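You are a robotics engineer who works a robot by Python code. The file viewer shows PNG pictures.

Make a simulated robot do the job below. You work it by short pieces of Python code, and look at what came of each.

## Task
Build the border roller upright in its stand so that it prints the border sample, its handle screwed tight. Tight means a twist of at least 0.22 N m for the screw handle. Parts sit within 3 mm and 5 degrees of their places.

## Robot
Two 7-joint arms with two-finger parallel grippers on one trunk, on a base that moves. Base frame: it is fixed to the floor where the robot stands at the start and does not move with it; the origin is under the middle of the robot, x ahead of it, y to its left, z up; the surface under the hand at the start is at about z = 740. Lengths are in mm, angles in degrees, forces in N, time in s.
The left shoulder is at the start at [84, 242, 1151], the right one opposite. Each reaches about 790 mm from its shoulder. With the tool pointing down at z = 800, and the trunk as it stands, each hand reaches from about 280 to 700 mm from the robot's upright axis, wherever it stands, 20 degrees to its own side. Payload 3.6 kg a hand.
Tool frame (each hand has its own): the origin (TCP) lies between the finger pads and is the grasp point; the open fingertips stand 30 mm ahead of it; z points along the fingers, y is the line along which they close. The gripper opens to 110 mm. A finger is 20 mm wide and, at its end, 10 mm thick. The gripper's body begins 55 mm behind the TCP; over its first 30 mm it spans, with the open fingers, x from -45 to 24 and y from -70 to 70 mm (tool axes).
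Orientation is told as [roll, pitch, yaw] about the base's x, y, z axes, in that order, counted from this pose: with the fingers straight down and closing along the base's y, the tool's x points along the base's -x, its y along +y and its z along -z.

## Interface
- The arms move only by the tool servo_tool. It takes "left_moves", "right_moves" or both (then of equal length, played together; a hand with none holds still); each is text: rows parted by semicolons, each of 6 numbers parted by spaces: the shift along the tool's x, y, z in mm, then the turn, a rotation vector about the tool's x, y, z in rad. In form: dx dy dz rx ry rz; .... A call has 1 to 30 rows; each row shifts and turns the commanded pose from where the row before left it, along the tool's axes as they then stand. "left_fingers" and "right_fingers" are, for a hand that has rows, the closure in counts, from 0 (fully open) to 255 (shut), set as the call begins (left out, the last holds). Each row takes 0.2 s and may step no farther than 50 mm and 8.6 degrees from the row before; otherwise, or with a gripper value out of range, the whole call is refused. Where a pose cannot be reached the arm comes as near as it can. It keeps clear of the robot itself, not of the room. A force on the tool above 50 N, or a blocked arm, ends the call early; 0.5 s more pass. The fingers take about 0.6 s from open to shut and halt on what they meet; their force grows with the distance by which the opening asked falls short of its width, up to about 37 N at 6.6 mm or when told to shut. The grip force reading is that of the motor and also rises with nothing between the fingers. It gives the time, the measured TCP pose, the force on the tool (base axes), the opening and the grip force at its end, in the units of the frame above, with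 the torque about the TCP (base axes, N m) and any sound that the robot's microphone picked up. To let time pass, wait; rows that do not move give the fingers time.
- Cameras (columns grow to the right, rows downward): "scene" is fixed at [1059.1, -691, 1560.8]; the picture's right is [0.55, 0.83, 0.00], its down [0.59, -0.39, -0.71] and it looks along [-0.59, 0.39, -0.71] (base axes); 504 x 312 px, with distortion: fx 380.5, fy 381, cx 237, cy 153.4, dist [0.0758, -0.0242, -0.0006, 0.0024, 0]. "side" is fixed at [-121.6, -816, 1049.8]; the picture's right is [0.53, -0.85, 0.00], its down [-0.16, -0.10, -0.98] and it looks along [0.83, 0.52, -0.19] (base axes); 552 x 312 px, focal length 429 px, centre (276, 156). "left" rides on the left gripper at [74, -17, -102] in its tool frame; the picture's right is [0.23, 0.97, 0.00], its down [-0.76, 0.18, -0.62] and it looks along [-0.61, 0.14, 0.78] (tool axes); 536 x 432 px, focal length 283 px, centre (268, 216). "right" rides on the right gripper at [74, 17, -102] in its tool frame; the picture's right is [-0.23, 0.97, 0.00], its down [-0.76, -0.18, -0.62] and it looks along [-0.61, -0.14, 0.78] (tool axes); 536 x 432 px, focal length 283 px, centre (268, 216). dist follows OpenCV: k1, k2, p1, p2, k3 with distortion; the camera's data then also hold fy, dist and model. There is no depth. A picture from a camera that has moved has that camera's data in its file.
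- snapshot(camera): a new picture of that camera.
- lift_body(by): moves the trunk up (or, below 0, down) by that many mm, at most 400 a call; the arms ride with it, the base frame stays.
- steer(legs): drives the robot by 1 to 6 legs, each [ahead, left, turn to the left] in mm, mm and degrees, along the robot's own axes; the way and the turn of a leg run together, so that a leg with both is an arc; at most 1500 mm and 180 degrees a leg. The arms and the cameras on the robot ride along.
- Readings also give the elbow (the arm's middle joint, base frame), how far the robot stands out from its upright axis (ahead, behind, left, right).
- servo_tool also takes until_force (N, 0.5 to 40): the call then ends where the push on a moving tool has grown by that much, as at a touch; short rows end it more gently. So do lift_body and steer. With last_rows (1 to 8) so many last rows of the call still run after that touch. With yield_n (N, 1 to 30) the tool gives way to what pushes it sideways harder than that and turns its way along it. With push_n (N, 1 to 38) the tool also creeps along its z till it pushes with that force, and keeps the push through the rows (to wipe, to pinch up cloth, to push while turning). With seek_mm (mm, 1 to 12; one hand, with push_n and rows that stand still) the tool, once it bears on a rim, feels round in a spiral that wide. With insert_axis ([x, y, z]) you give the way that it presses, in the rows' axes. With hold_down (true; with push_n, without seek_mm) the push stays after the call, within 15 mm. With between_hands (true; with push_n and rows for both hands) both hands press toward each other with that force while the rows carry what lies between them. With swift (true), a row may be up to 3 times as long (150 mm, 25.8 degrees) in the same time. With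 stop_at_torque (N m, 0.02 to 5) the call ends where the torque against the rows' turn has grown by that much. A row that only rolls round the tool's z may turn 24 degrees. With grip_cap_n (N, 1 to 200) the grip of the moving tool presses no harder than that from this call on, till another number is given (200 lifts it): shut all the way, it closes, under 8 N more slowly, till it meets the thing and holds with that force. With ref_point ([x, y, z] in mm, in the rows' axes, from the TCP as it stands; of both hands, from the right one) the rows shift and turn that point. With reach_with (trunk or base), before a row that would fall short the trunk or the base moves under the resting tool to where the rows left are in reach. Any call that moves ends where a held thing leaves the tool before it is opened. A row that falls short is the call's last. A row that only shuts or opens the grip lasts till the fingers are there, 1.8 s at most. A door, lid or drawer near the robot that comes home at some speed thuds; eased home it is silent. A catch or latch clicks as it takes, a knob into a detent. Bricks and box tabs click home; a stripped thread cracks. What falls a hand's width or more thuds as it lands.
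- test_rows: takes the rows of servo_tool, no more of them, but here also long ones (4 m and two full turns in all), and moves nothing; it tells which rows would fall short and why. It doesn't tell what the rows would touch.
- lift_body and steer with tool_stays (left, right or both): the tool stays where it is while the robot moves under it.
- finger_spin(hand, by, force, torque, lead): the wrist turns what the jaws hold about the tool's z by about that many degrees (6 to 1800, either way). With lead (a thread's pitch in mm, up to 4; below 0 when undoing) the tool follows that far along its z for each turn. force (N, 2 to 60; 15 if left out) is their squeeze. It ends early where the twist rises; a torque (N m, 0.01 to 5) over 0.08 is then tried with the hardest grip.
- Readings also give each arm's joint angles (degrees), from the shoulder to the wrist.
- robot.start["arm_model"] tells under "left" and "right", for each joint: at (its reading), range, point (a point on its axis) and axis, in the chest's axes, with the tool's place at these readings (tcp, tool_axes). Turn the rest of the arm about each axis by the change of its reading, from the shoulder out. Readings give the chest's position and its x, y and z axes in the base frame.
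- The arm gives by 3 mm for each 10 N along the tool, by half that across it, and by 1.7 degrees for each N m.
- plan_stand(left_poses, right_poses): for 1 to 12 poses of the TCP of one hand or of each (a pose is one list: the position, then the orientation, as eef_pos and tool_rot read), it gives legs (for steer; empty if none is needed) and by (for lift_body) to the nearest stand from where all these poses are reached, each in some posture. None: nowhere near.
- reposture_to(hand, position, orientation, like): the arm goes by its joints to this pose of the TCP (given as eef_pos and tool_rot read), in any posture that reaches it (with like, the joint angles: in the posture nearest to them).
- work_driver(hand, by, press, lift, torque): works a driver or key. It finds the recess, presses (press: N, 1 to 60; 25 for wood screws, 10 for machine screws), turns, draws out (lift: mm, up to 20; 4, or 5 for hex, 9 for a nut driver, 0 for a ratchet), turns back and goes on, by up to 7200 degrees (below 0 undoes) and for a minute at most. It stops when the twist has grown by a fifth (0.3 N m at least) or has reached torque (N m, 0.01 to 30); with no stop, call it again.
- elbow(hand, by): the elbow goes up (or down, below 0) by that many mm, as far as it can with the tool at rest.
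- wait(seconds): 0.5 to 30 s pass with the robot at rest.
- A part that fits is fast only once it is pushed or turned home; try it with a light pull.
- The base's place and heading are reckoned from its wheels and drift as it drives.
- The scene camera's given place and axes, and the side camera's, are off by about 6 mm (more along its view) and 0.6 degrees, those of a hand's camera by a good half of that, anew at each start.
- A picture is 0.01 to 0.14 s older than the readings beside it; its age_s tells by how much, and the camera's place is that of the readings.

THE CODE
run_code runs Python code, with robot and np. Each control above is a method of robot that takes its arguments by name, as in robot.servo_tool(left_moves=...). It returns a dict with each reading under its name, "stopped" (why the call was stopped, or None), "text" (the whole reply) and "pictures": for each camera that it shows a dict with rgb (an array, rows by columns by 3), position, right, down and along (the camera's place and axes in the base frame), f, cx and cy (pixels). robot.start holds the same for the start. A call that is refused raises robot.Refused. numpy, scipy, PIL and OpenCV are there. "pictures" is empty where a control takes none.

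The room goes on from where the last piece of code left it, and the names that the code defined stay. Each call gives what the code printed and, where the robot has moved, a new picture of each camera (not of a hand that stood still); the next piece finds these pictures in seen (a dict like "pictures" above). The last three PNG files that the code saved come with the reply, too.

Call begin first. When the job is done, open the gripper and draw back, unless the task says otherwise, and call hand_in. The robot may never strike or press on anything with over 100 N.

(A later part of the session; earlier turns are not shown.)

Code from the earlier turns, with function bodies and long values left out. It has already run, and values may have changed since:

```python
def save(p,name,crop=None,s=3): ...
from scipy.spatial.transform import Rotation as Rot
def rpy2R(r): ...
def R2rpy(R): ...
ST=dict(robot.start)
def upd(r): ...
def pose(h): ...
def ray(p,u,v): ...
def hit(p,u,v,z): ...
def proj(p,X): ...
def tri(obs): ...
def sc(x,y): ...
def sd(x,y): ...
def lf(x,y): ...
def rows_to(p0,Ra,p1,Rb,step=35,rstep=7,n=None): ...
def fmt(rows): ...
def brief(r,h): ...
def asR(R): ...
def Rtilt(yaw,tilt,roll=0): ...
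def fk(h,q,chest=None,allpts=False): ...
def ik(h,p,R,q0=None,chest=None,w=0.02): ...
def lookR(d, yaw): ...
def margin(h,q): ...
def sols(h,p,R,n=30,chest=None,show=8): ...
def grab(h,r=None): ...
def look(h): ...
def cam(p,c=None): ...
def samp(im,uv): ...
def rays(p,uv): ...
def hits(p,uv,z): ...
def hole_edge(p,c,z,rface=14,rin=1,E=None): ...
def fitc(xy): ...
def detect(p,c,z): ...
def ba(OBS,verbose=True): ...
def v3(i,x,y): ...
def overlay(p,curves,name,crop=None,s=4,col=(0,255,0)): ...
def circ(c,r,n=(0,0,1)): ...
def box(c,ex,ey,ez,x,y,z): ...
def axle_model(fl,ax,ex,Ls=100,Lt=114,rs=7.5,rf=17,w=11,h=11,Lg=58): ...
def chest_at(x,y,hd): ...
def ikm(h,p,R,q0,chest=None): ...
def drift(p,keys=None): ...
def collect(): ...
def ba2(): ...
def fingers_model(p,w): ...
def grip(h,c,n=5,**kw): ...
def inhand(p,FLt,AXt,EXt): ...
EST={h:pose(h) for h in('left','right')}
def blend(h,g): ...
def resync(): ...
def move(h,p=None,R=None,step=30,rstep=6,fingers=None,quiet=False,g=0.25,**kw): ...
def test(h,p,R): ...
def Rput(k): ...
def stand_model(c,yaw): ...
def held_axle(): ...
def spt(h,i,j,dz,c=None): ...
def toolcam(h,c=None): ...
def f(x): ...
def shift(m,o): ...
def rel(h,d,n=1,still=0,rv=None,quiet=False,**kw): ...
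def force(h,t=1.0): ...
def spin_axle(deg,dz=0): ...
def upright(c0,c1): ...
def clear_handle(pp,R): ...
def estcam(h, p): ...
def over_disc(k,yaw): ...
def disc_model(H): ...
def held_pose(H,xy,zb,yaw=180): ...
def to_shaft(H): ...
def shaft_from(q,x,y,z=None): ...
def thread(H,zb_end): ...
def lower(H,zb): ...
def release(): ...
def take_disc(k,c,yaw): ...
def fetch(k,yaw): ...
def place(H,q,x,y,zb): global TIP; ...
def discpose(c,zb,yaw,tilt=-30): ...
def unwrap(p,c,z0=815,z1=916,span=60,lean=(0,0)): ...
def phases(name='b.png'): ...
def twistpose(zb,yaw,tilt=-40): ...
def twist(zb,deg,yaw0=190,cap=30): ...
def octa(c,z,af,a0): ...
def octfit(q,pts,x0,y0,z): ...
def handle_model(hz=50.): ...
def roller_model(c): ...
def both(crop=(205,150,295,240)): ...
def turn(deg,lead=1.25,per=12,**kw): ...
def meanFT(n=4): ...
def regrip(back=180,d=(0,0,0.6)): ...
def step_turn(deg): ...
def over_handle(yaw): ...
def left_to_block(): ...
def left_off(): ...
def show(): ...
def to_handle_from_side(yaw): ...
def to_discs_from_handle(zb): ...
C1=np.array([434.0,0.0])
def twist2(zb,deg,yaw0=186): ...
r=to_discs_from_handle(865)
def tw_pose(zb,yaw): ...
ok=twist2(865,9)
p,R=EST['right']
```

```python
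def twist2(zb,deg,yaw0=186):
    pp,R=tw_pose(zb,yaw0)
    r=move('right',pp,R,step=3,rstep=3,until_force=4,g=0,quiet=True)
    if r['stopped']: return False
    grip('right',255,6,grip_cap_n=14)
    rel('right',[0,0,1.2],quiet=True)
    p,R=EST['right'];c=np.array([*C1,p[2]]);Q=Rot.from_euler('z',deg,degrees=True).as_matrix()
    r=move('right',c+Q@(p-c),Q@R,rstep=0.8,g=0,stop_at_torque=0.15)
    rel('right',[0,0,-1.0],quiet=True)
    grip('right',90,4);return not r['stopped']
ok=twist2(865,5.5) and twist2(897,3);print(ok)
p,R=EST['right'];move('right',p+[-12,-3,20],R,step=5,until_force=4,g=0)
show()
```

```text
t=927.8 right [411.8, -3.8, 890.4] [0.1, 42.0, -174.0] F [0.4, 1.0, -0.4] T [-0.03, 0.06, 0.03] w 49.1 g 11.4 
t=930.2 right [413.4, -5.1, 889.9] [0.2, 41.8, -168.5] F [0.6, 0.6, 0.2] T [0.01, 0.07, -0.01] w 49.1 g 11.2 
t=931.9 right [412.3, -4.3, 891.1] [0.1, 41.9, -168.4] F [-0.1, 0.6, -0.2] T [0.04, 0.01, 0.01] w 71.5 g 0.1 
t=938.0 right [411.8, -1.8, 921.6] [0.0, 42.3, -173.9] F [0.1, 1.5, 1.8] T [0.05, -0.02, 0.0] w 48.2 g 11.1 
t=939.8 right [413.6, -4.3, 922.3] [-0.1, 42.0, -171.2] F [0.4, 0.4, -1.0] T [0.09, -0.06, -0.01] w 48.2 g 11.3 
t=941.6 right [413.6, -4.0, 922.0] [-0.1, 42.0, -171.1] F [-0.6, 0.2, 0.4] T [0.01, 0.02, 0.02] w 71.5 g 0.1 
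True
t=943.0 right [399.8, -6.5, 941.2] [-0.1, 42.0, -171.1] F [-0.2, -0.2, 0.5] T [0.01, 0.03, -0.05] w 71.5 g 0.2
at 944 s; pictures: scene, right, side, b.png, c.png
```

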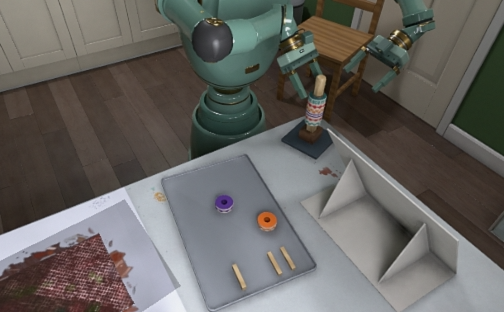

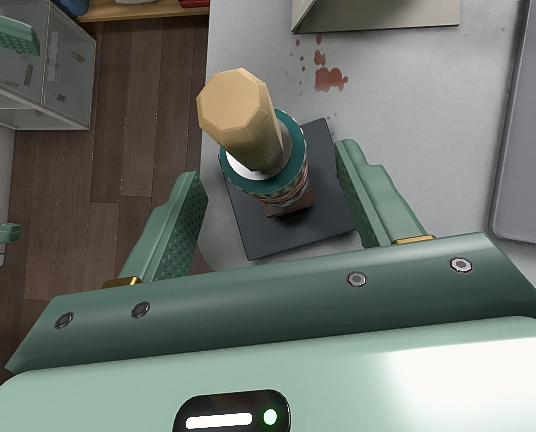

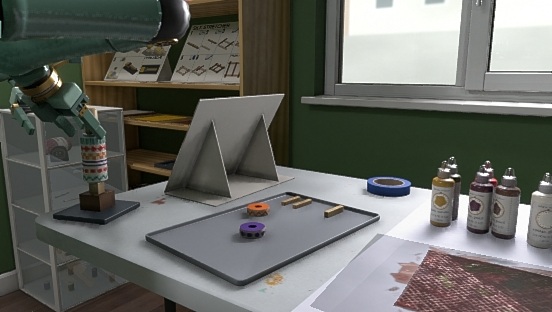

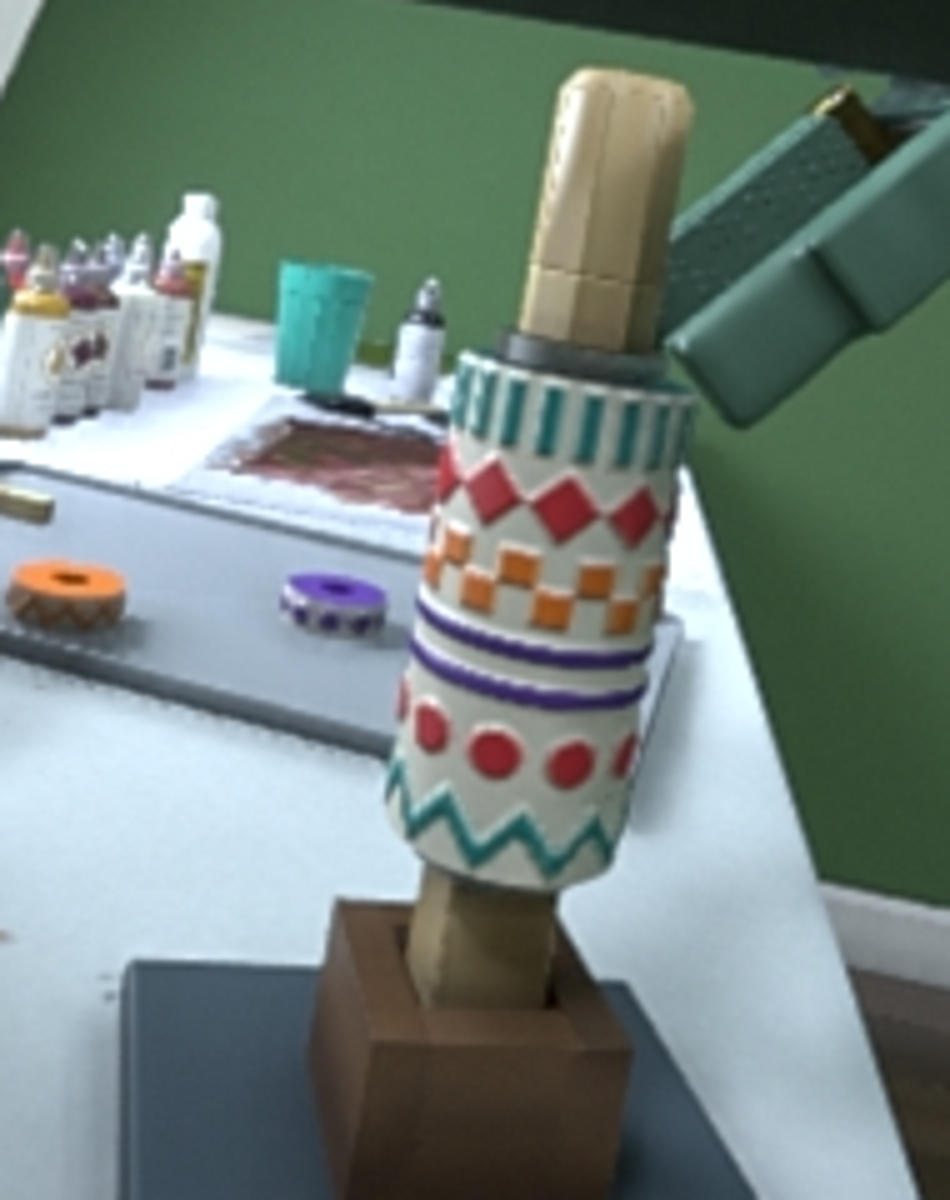

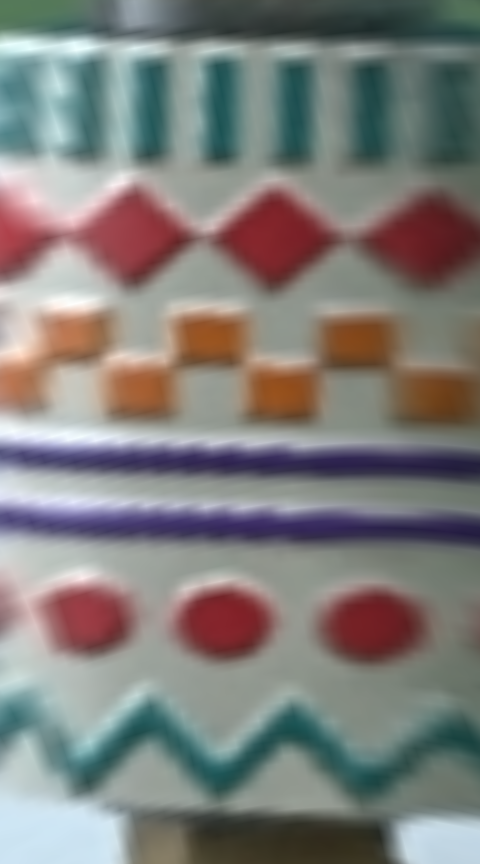

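```python
show()
```

```text
at 944 s; pictures: scene, side, b.png, c.png
```

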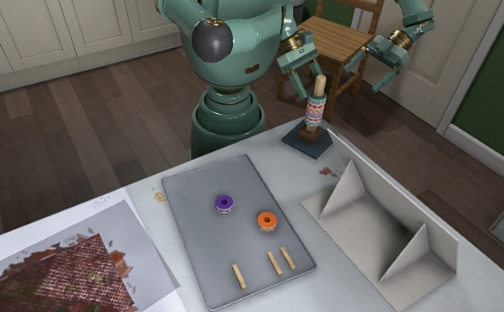

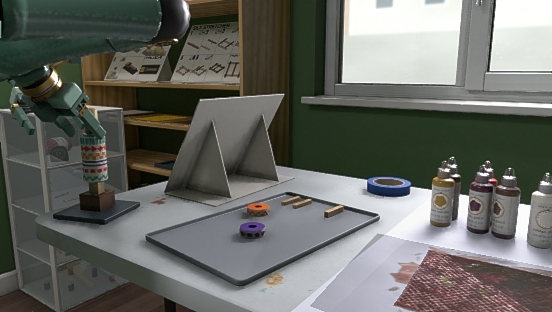

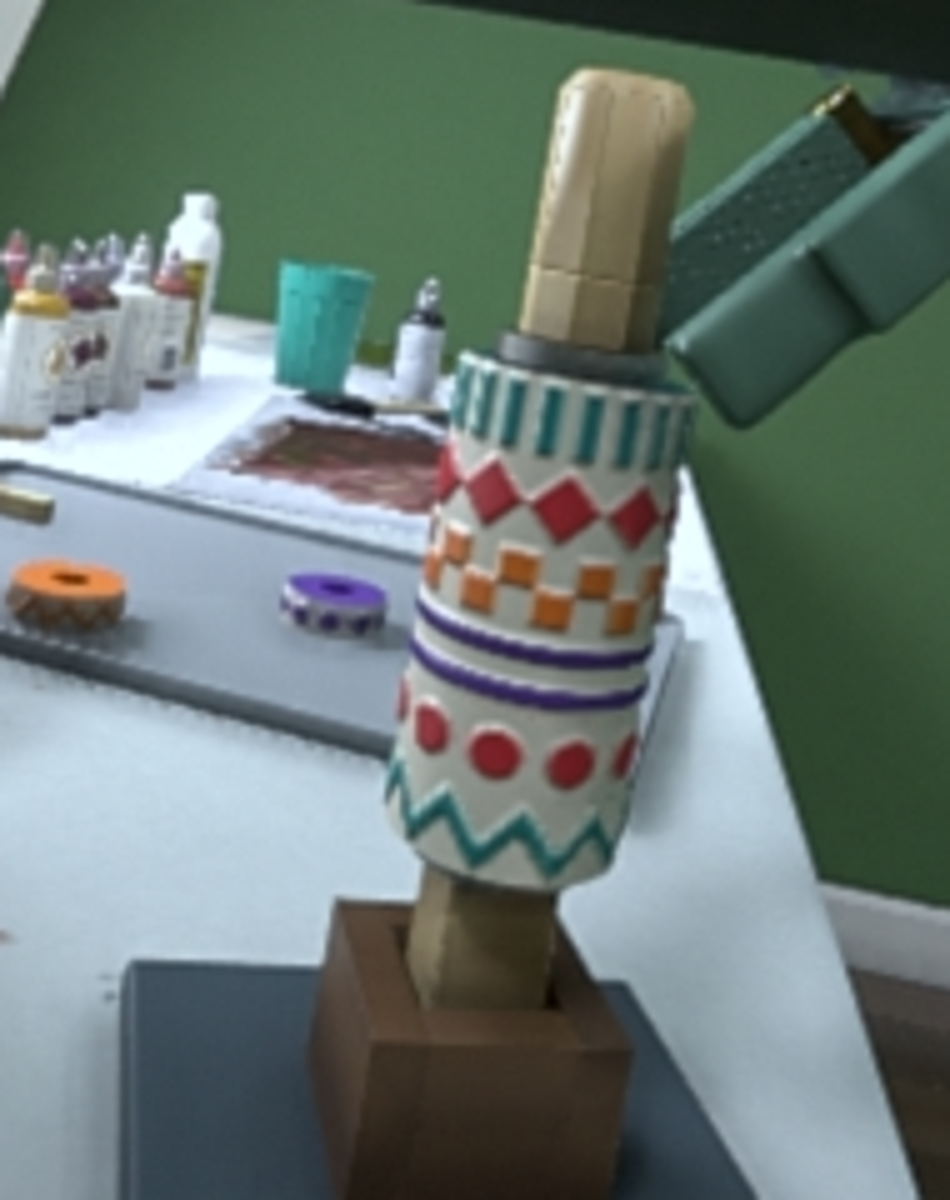

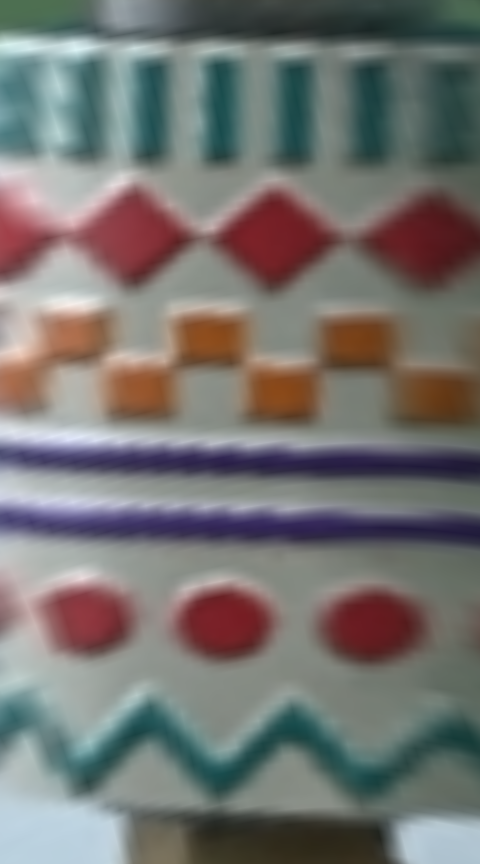

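```python
print(twist2(881,-4))
print(twist2(897,+4))
show()
```

```text
t=950.4 right [411.9, -2.2, 906.8] [-0.2, 42.2, -174.1] F [-0.7, -0.6, 1.2] T [-0.02, 0.02, -0.01] w 49.2 g 11.2 
t=953.3 right [412.3, -1.9, 905.3] [-0.1, 42.0, -177.9] F [1.1, 0.1, -0.1] T [-0.03, -0.02, 0.0] w 49.0 g 11.2 
t=954.8 right [412.4, -0.7, 904.6] [-0.2, 42.1, -178.0] F [0.4, 0.4, 0.3] T [0.02, 0.02, -0.02] w 71.1 g 0.1 
True
t=959.8 right [410.8, -1.3, 921.2] [0.1, 42.2, -173.8] F [-0.8, -0.1, 1.8] T [-0.02, 0.04, 0.0] w 48.4 g 11.1 
t=962.0 right [411.9, -6.3, 922.3] [-0.2, 41.9, -170.2] F [0.4, 0.7, -0.2] T [0.03, 0.02, -0.01] w 48.4 g 11.4 
t=963.9 right [411.5, -5.0, 922.1] [-0.1, 42.1, -170.1] F [0.2, 0.1, -0.2] T [0.03, -0.01, -0.01] w 71.1 g 0.1 
True
at 964 s; pictures: scene, right, side, b.png, c.png
```

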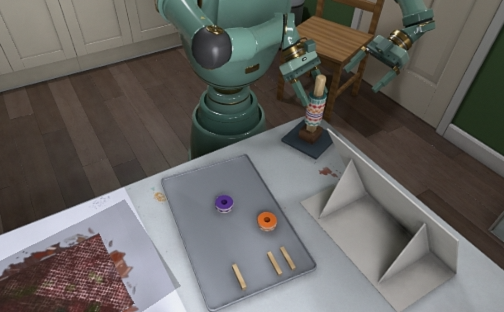

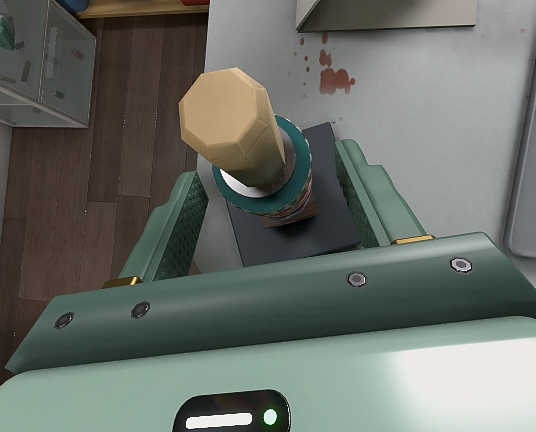

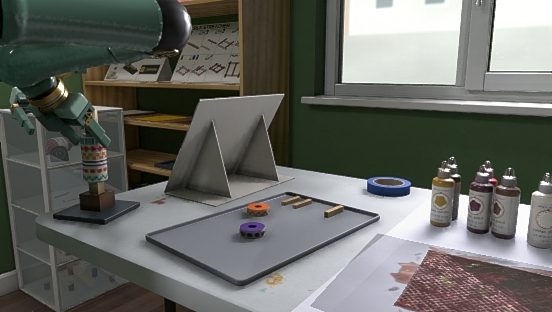

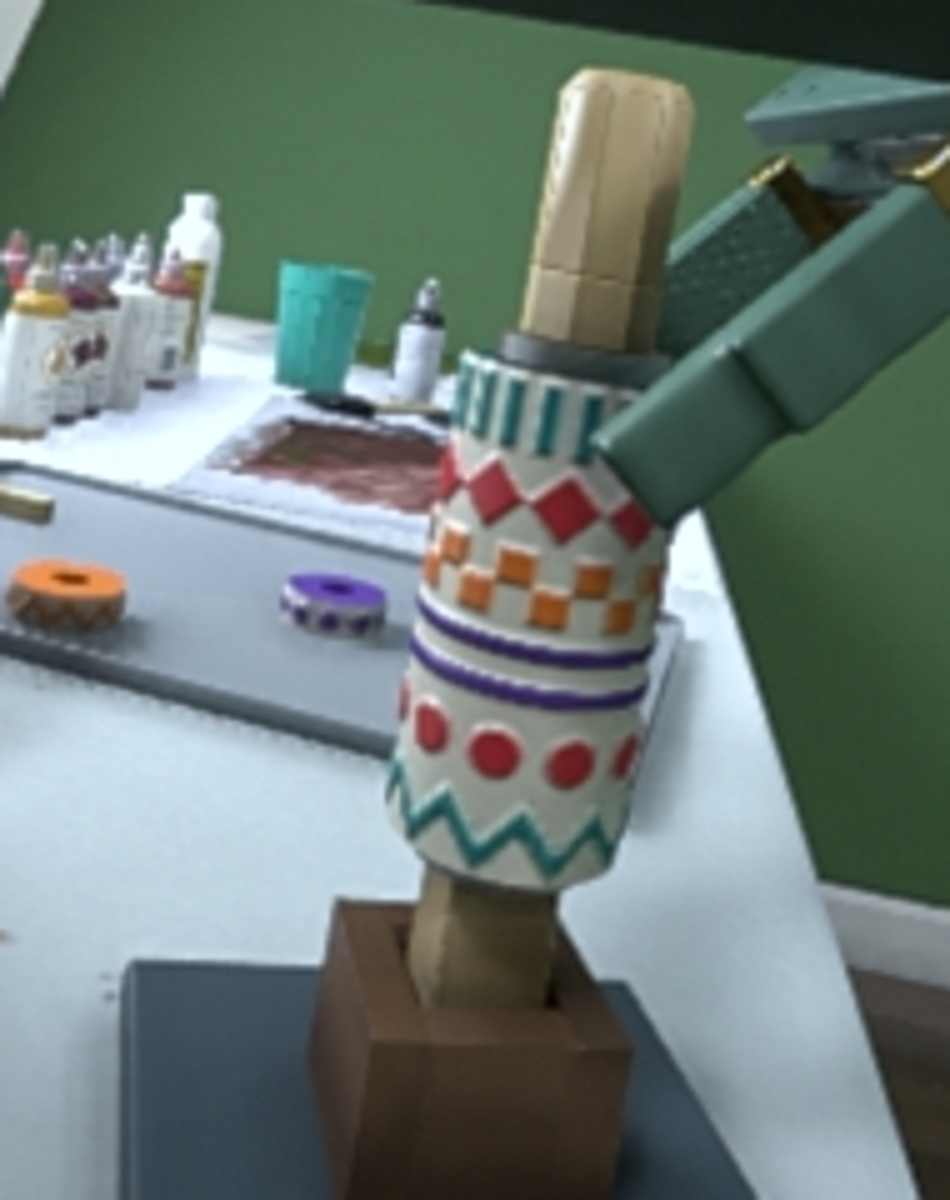

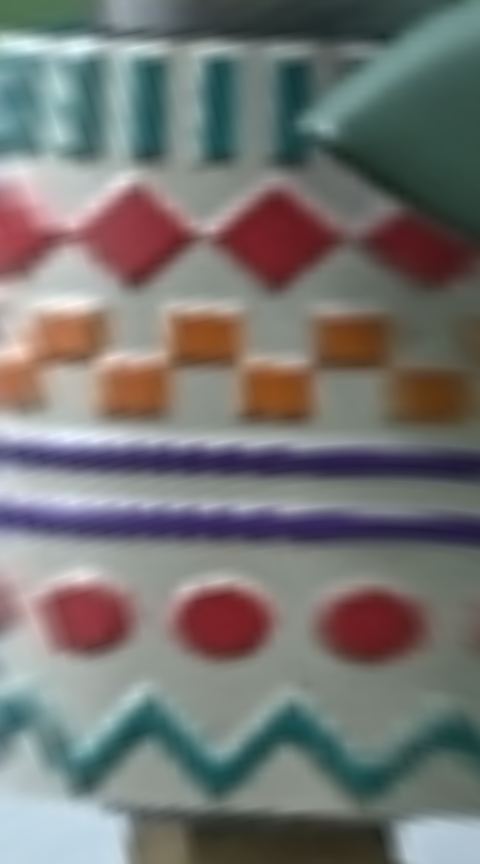

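```python
print(twist2(881,-4))
p,R=EST['right'];move('right',p+[-14,-2,28],R,step=6,until_force=5)
show()
```

```text
t=969.3 right [412.0, -2.4, 905.0] [0.2, 42.2, -173.9] F [-0.1, 0.4, 1.5] T [-0.04, -0.03, 0.01] w 49.0 g 11.3 
t=971.3 right [412.0, -0.7, 905.4] [-0.1, 42.0, -177.9] F [1.3, 0.0, -0.8] T [0.0, -0.01, 0.0] w 49.0 g 11.2 
t=974.0 right [410.7, -2.2, 905.4] [0.0, 42.4, -177.8] F [-0.9, -0.7, -0.1] T [0.01, 0.01, -0.06] w 71.0 g 0.0 
True
t=975.8 right [397.8, -4.3, 933.1] [-0.1, 42.4, -177.8] F [-0.6, -0.3, -0.1] T [-0.01, 0.02, -0.01] w 71.0 g 0.2
at 976 s; pictures: scene, right, side, b.png, c.png
```

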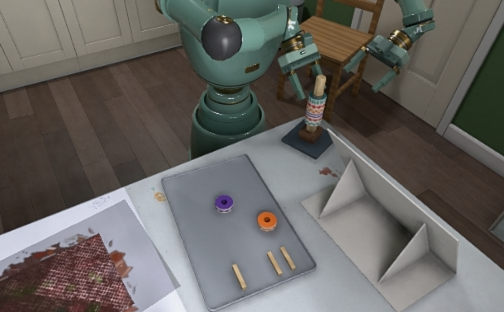

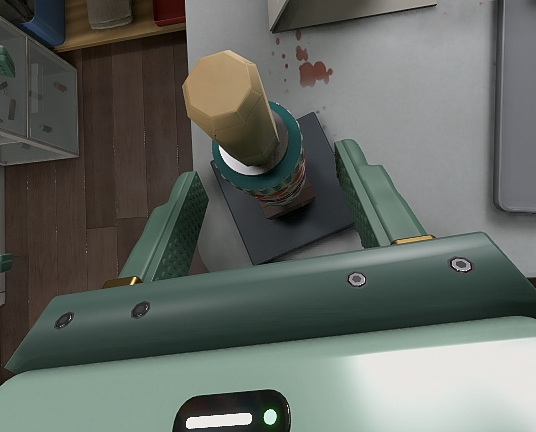

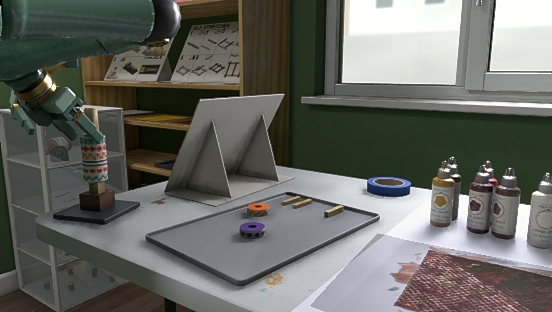

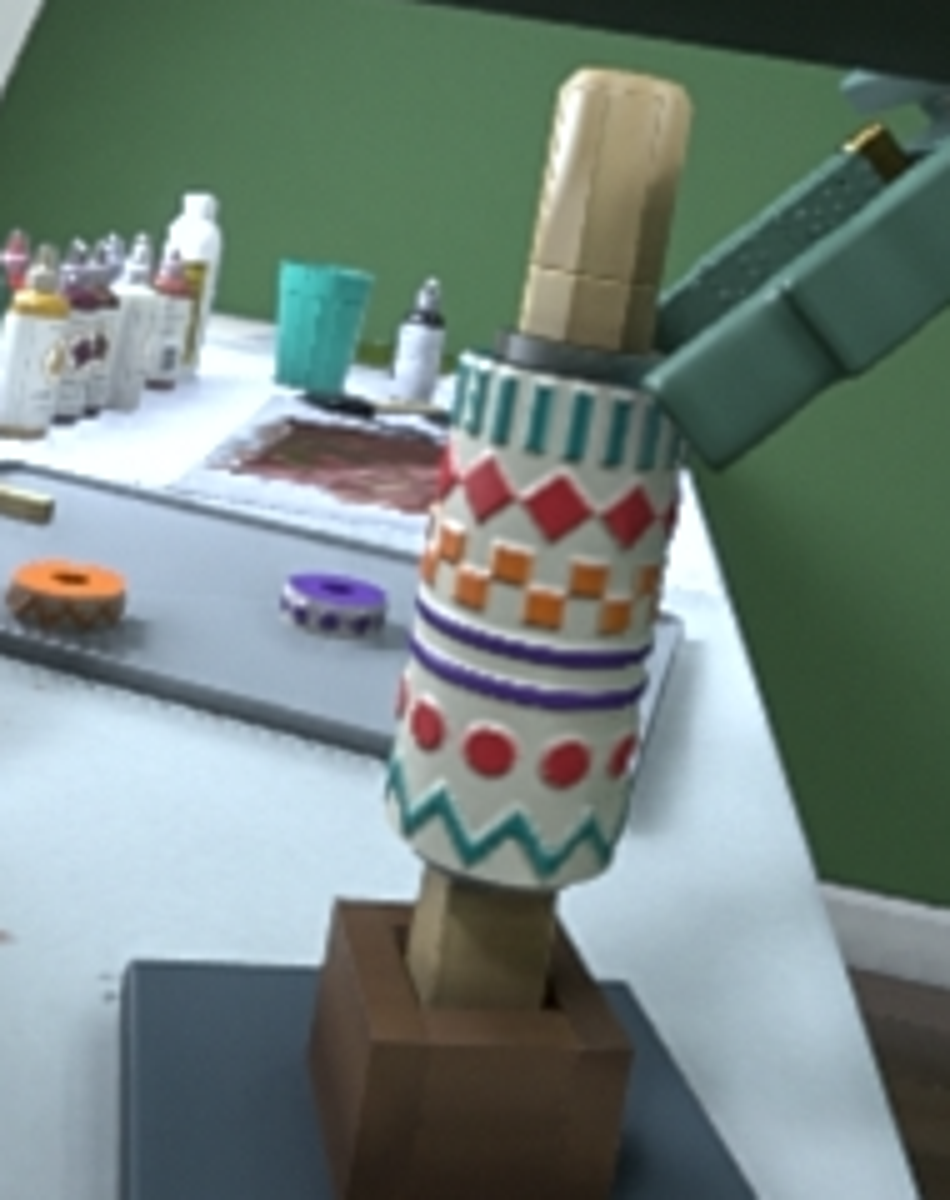

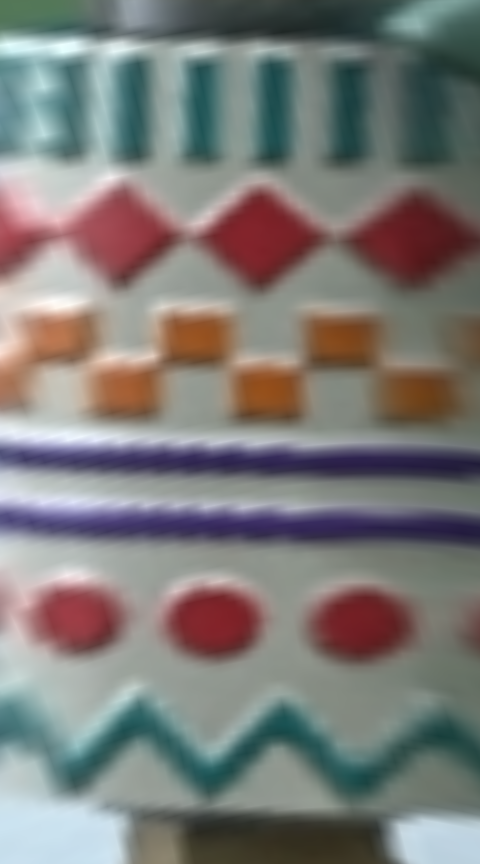

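```python
r=to_handle_from_side(184)
print(ST['right_joint angles'])
```

```text
t=991.5 right [433.1, 0.4, 961.6] [0.3, 0.2, -176.0] F [0.6, -0.5, 0.4] T [0.01, 0.01, 0.03] w 53.7 g 0.1 
[100.4, 12.0, -82.6, 94.6, 129.8, -120.3, -60.6]
at 992 s; pictures: scene, right, side, a.png
```

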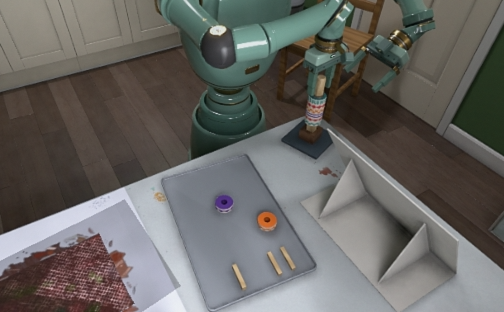

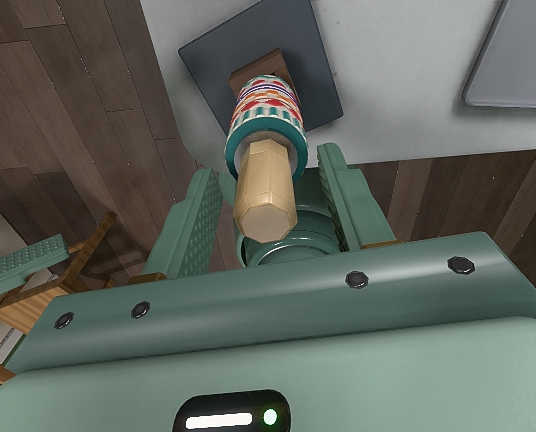

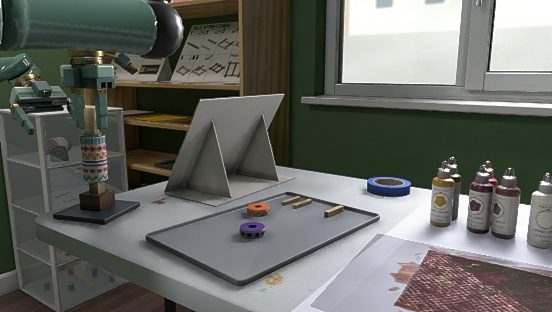

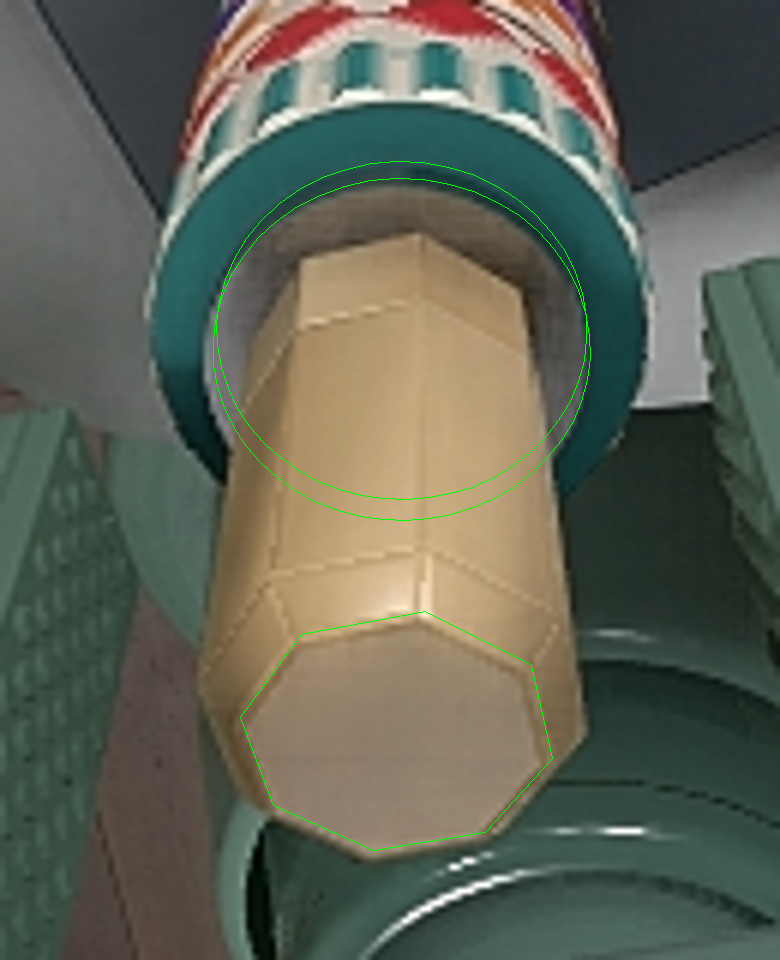

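```python
grip('right',255,6,grip_cap_n=12)
grip('right',255,3,grip_cap_n=200)
print(meanFT(2).round(3))
r=turn(90,per=6,stop_at_torque=0.12)
if not r['stopped']: r=turn(90,per=4,stop_at_torque=0.12)
print(meanFT(2).round(3))
show()
```

```text
t=995.2 right [433.6, 0.1, 962.0] [0.0, 0.1, -175.9] F [-1.5, 0.2, 1.2] T [0.0, -0.03, 0.02] w 27.3 g 9.9 
t=995.9 right [433.5, 0.1, 962.0] [0.0, 0.1, -175.9] F [-0.7, -0.5, 2.0] T [-0.02, 0.03, 0.0] w 26.8 g 36.4 
[ 0.15  0.05  1.65 -0.01  0.03  0.01]
t=1000.4 right [433.6, -0.1, 961.7] [0.0, -0.2, 94.1] F [-0.3, 1.0, 1.7] T [0.19, 0.12, 0.03] w 26.8 g 35.8 
q7 17.2
t=1005.2 right [435.2, -0.0, 960.7] [0.3, 0.4, 4.3] F [-1.3, 1.3, 0.1] T [0.19, 0.3, 0.04] w 26.8 g 36.7 
q7 93.8
[-1.25  0.65 -0.2   0.17  0.3   0.04]
at 1007 s; pictures: scene, right, side, b.png, c.png
```

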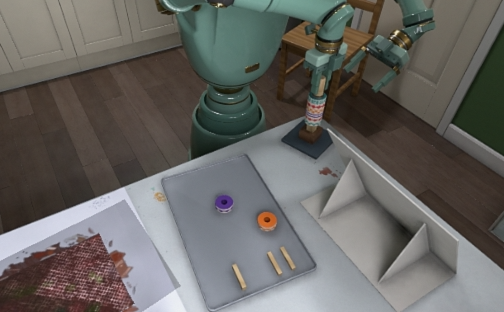

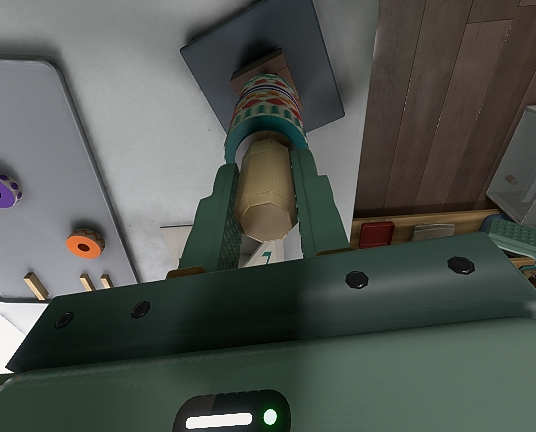

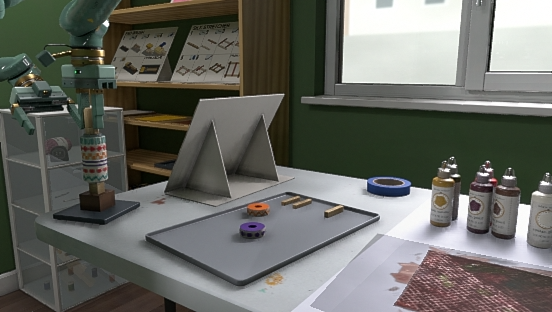

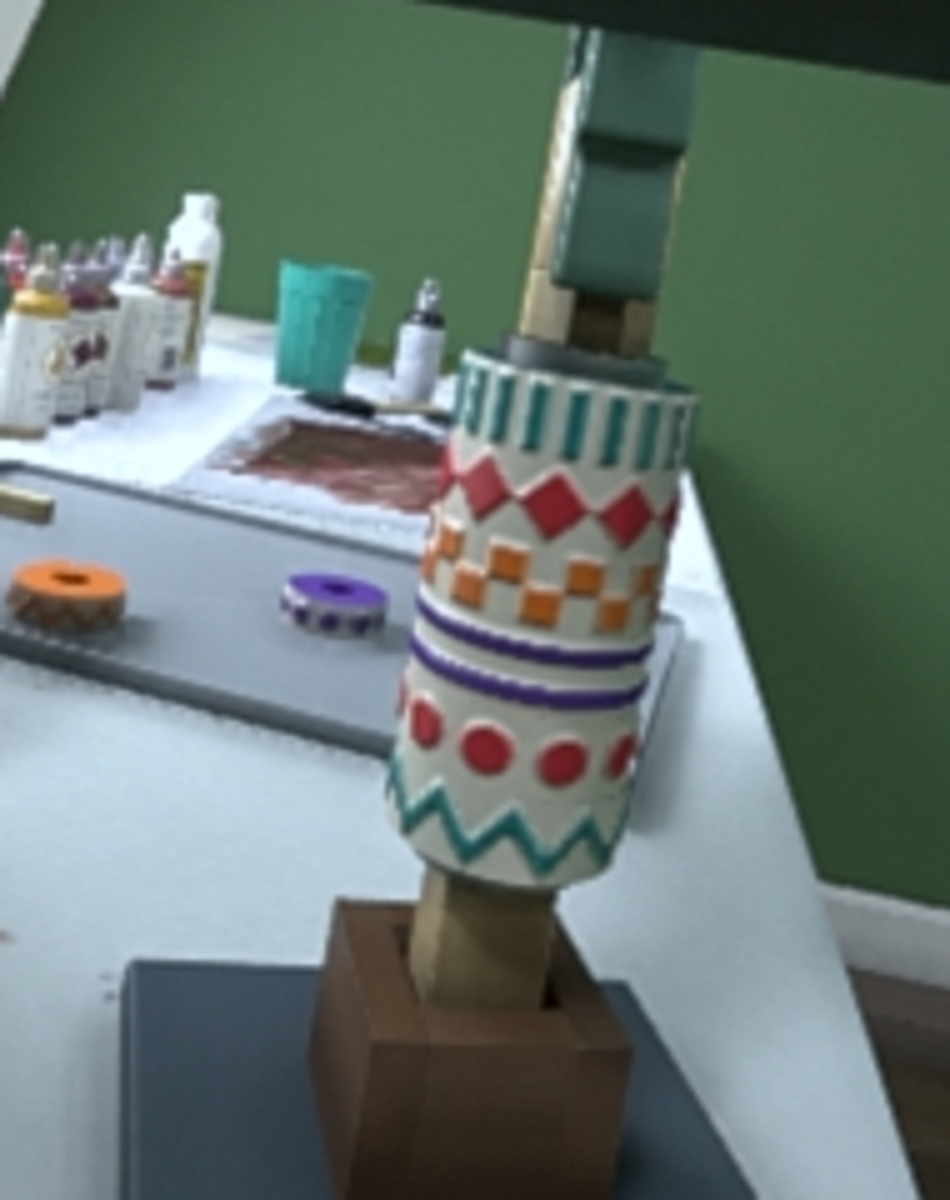

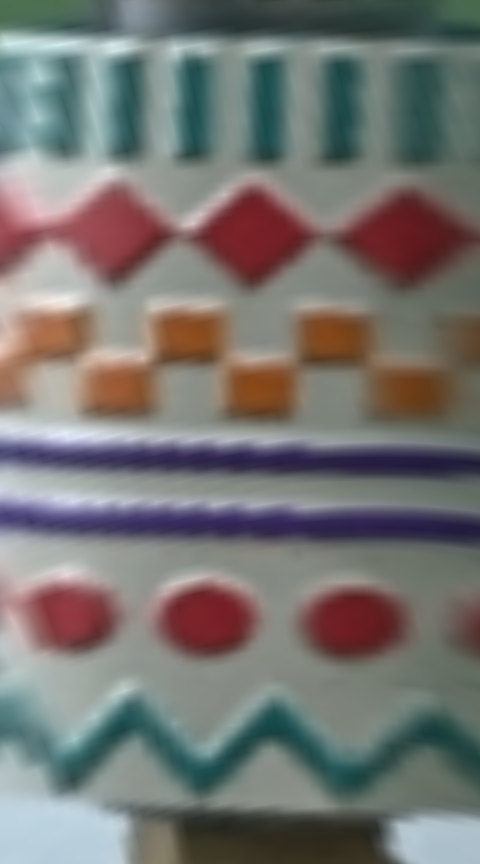

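```python
regrip(180)
print(ST['right_joint angles'])
r=left_to_block()
```

```text
t=1007.7 right [434.0, -0.3, 961.5] [-0.1, -0.1, 4.3] F [0.2, 0.3, 0.4] T [0.0, 0.01, -0.01] w 40.9 g 0.0 
t=1012.8 right [435.3, -0.1, 962.3] [0.0, 0.1, -175.7] F [-0.3, 1.4, 0.9] T [0.01, -0.01, 0.02] w 27.2 g 37.3 
[98.9, 12.0, -81.7, 93.8, 129.1, -121.0, -61.4]
t=1021.8 left [431.6, 17.4, 786.8] [-0.3, -55.6, -73.4] F [-0.1, 0.7, -0.6] T [0.01, 0.03, -0.01] w 79.9 g 0.0
at 1022 s; pictures: scene, right, left, side, a.png, b.png
```

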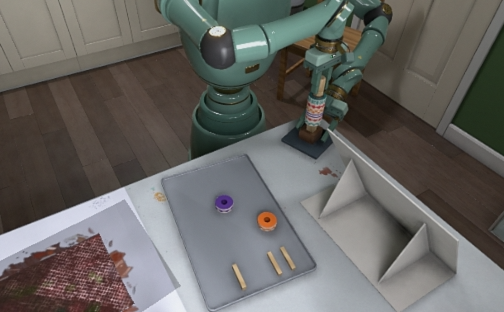

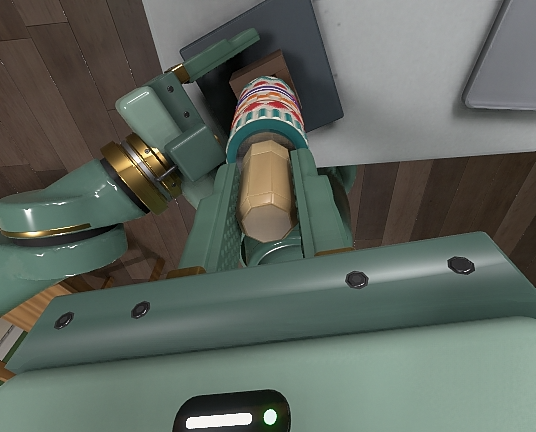

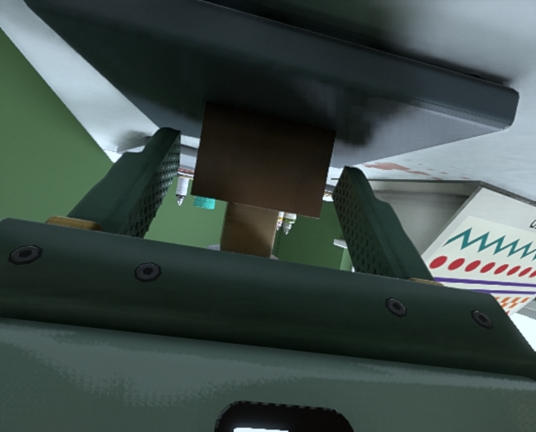

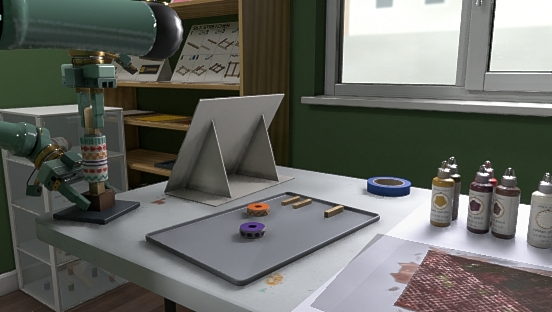

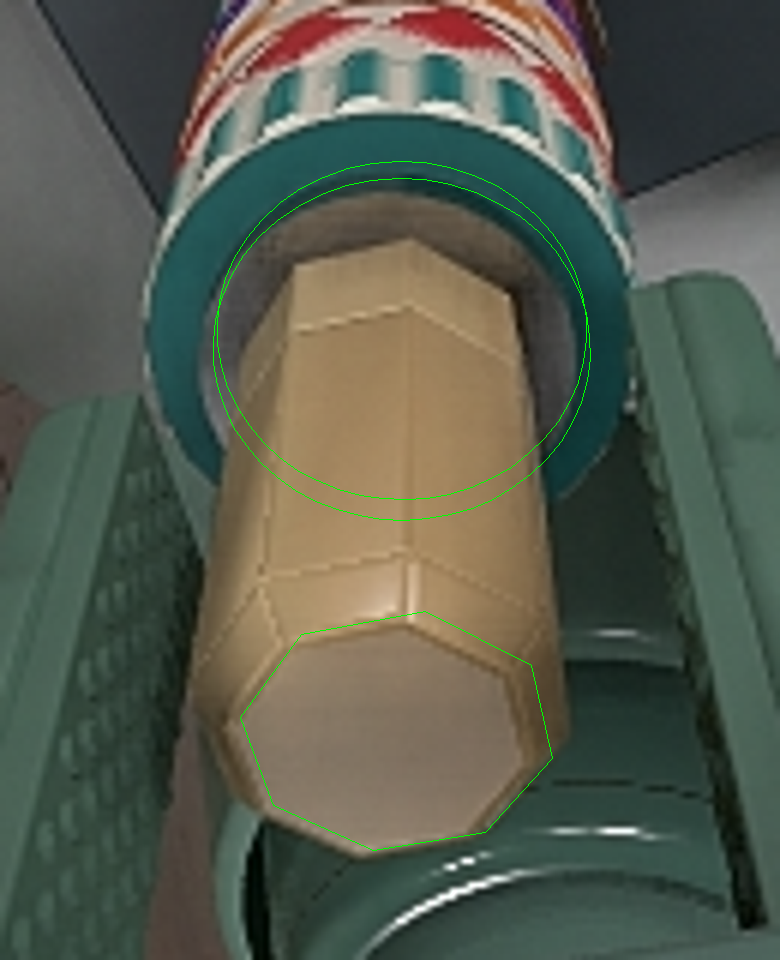

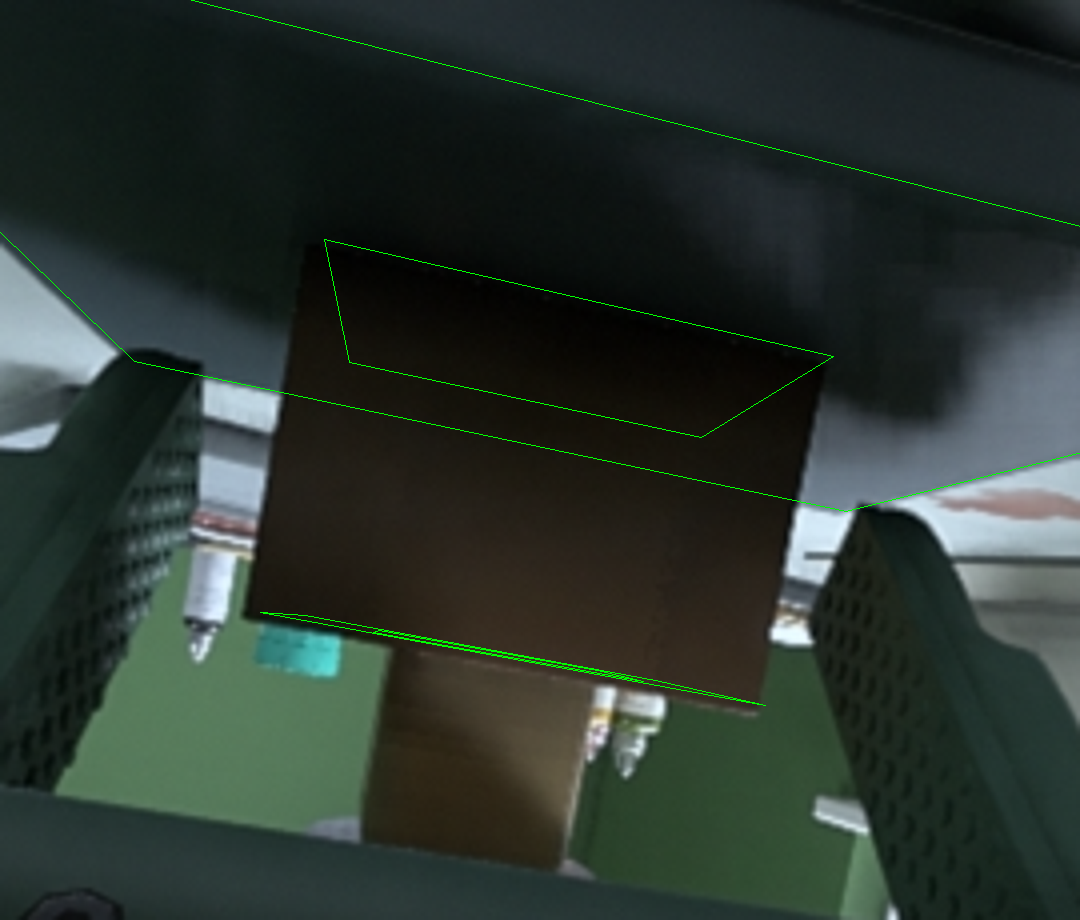

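```python
grip('right',160,3)
EST['right']=pose('right');rel('right',[-0.8,0.7,-0.4],quiet=True)
grip('left',255,7,grip_cap_n=7)
grip('left',255,3,grip_cap_n=12)
print('unloaded',meanFT(4).round(3))
grip('right',255,4,grip_cap_n=200)
print('gripped',meanFT(3).round(3))
r=turn(130,per=1.5 if False else 4.4,stop_at_torque=0.33) if False else None
# 130 deg at 7.5 deg/s needs 3 calls of 30 rows
tot=0
for k,(d,lim) in enumerate([(45,0.2),(45,0.25),(40,0.2)]):
    r=turn(d,per=1.5,stop_at_torque=lim)
    if r['stopped'] or r['right_ft_torque'][2]>0.33: break
print(meanFT(2).round(3))
```

```text
t=1023.4 right [435.2, -1.4, 962.3] [0.0, -0.1, -175.7] F [-0.3, 0.8, 0.2] T [0.02, 0.0, -0.01] w 41.1 g 0.0 
t=1027.3 left [430.2, 15.6, 787.0] [-0.6, -55.3, -73.4] F [-4.6, -1.3, 0.8] T [0.01, -0.03, 0.02] w 52.3 g 6.1 
t=1028.0 left [430.2, 15.6, 787.0] [-0.6, -55.3, -73.4] F [-6.6, -1.5, 2.6] T [0.06, -0.06, 0.11] w 52.1 g 10.9 
unloaded [-0.45  0.47  0.15 -0.01 -0.01 -0.01]
t=1031.2 right [433.2, 0.3, 962.0] [0.1, 0.0, -175.7] F [-0.4, -0.2, 0.2] T [-0.07, -0.07, -0.04] w 26.8 g 37.0 
gripped [ 0.03 -0.03  0.7  -0.02 -0.03  0.01]
t=1039.0 right [433.0, 0.0, 961.9] [-0.2, 0.0, 139.5] F [0.5, 1.2, 0.6] T [-0.01, 0.02, 0.11] w 26.8 g 37.0 
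q7 -22.5
t=1045.4 right [432.9, -0.2, 961.9] [-0.1, -0.3, 94.4] F [2.4, 2.2, 0.7] T [0.18, -0.15, 0.21] w 26.8 g 37.4 
q7 17.4
t=1051.0 right [433.3, 0.5, 961.7] [0.0, -0.3, 55.0] F [2.3, 1.8, 1.0] T [0.14, -0.06, 0.32] w 26.8 g 37.2 
q7 51.5
[ 1.15  2.05  0.65  0.1  -0.04  0.2 ]
at 1052 s; pictures: scene, right, left, side
```

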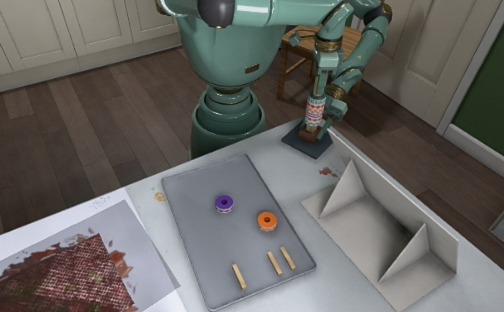

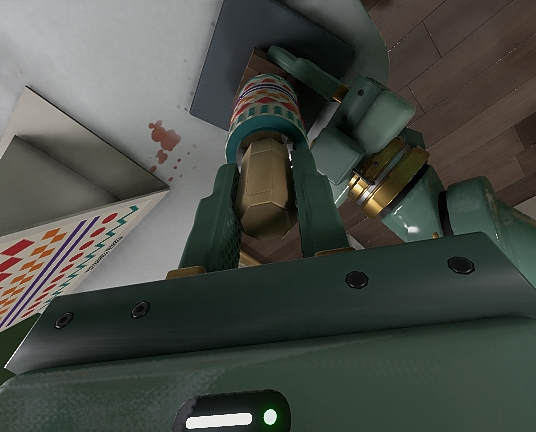

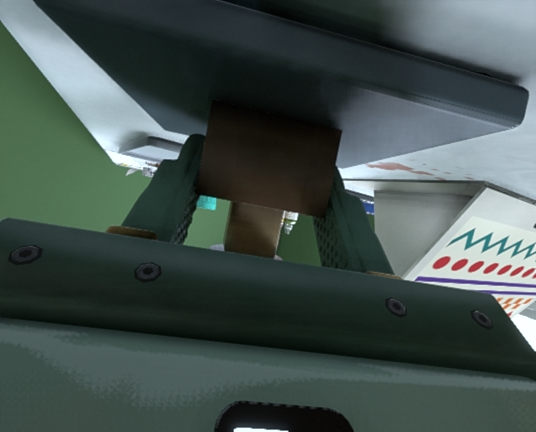

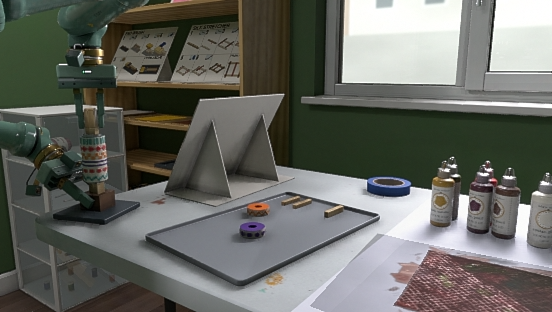

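```python
grip('right',160,3)
print('unloaded',meanFT(4).round(3))
EST['right']=pose('right')
grip('right',255,4,grip_cap_n=200)
print('gripped',meanFT(4).round(3))
y0=ST['right_tool_rot'][2]
r=turn(14,per=1.0,stop_at_torque=0.33)
print(r['text'][:600])
print('turned',y0-ST['right_tool_rot'][2])
print(meanFT(2).round(3))
```

```text
t=1053.0 right [433.3, 0.3, 961.5] [0.0, 0.2, 54.2] F [-0.4, -0.2, -0.2] T [-0.03, 0.02, 0.0] w 40.7 g 0.0 
unloaded [-0.53  0.2   0.05 -0.    0.01 -0.01]
t=1056.2 right [433.2, 0.1, 961.7] [0.0, 0.2, 54.2] F [1.3, 0.3, 0.2] T [-0.02, 0.01, 0.01] w 26.9 g 37.2 
gripped [ 0.17 -0.05  0.35  0.01 -0.   -0.01]
t=1061.2 right [433.4, 0.2, 961.7] [0.0, 0.2, 47.6] F [-0.7, 0.2, 0.7] T [-0.02, 0.09, 0.06] w 26.9 g 37.2 STOP:stopped in row 8 (right hand): the torque grew by the amount asked; the commanded pose is now the measured one
q7 57.8
time_s: 1061.2
left_eef_pos: [430.3, 15.6, 787.0]
left_tool_rot: [-0.3, -55.4, -73.6]
left_ft_force: [-1.3, 0.1, 0.3]
left_ft_torque: [-0.02, -0.01, -0.16]
left_width: 52.1
left_finger_force: 10.9
left_joint angles: [64.1, 39.2, -85.9, 105.1, 75.2, -27.8, -6.8]
left_elbow: [261.5, 416.7, 967.2]
right_eef_pos: [433.4, 0.2, 961.7]
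right_tool_rot: [0.0, 0.2, 47.6]
right_ft_force: [-0.7, 0.2, 0.7]
right_ft_torque: [-0.02, 0.09, 0.06]
right_width: 26.9
right_finger_force: 37.2
right_joint angles: [120.2, 10.2, -107.1, 93.9, 134.6, -90.5, 57.8]
right_elbow: [348.6, -268.9, 1215.4]
right joints allow
turned 6.600000000000001
[-1.1  -0.1   0.8  -0.03  0.04  0.07]
at 1062 s; pictures: scene, right, side
```

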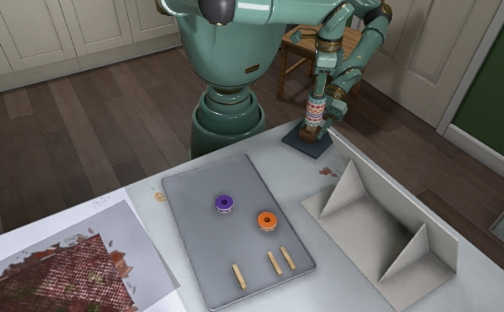

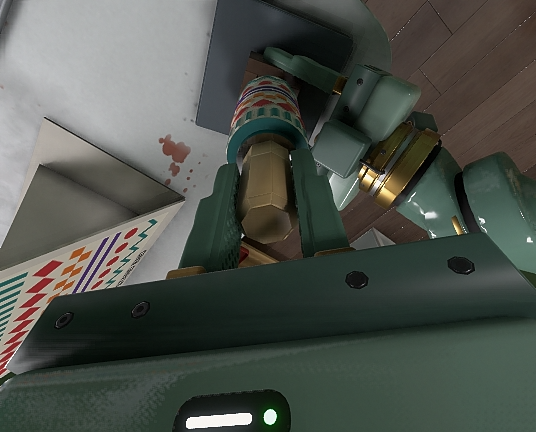

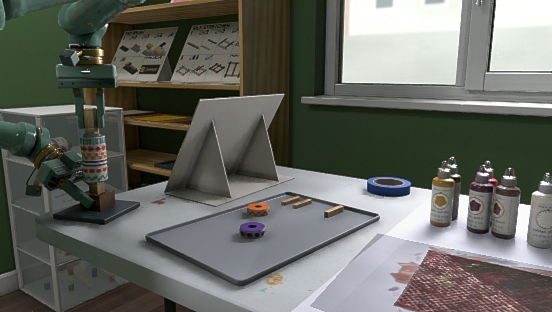

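```python
grip('right',110,4)
EST['right']=pose('right');p,R=EST['right']
move('right',p+[0,0,80],R,step=8,until_force=5)
left_off()
move('right',[400,-170,1060],Rtilt(60,0),step=15)
show()
```

```text
t=1063.4 right [433.9, -0.2, 960.9] [0.0, 0.2, 47.6] F [0.0, -0.8, -0.1] T [-0.01, 0.03, -0.03] w 62.8 g 0.2 
t=1067.1 right [432.6, 0.0, 1041.2] [0.0, 0.2, 47.6] F [-0.3, -0.2, 0.1] T [-0.01, 0.0, -0.01] w 62.8 g 0.0 
t=1068.5 left [430.7, 15.6, 786.5] [-0.4, -55.4, -73.6] F [-0.3, -0.5, -1.1] T [0.04, -0.01, -0.01] w 79.9 g 0.0 
t=1078.3 right [399.8, -170.8, 1059.7] [0.1, -0.4, 59.9] F [-1.1, 0.6, 0.1] T [-0.01, 0.03, 0.0] w 62.8 g 0.1
at 1079 s; pictures: scene, right, left, side, b.png, c.png
```

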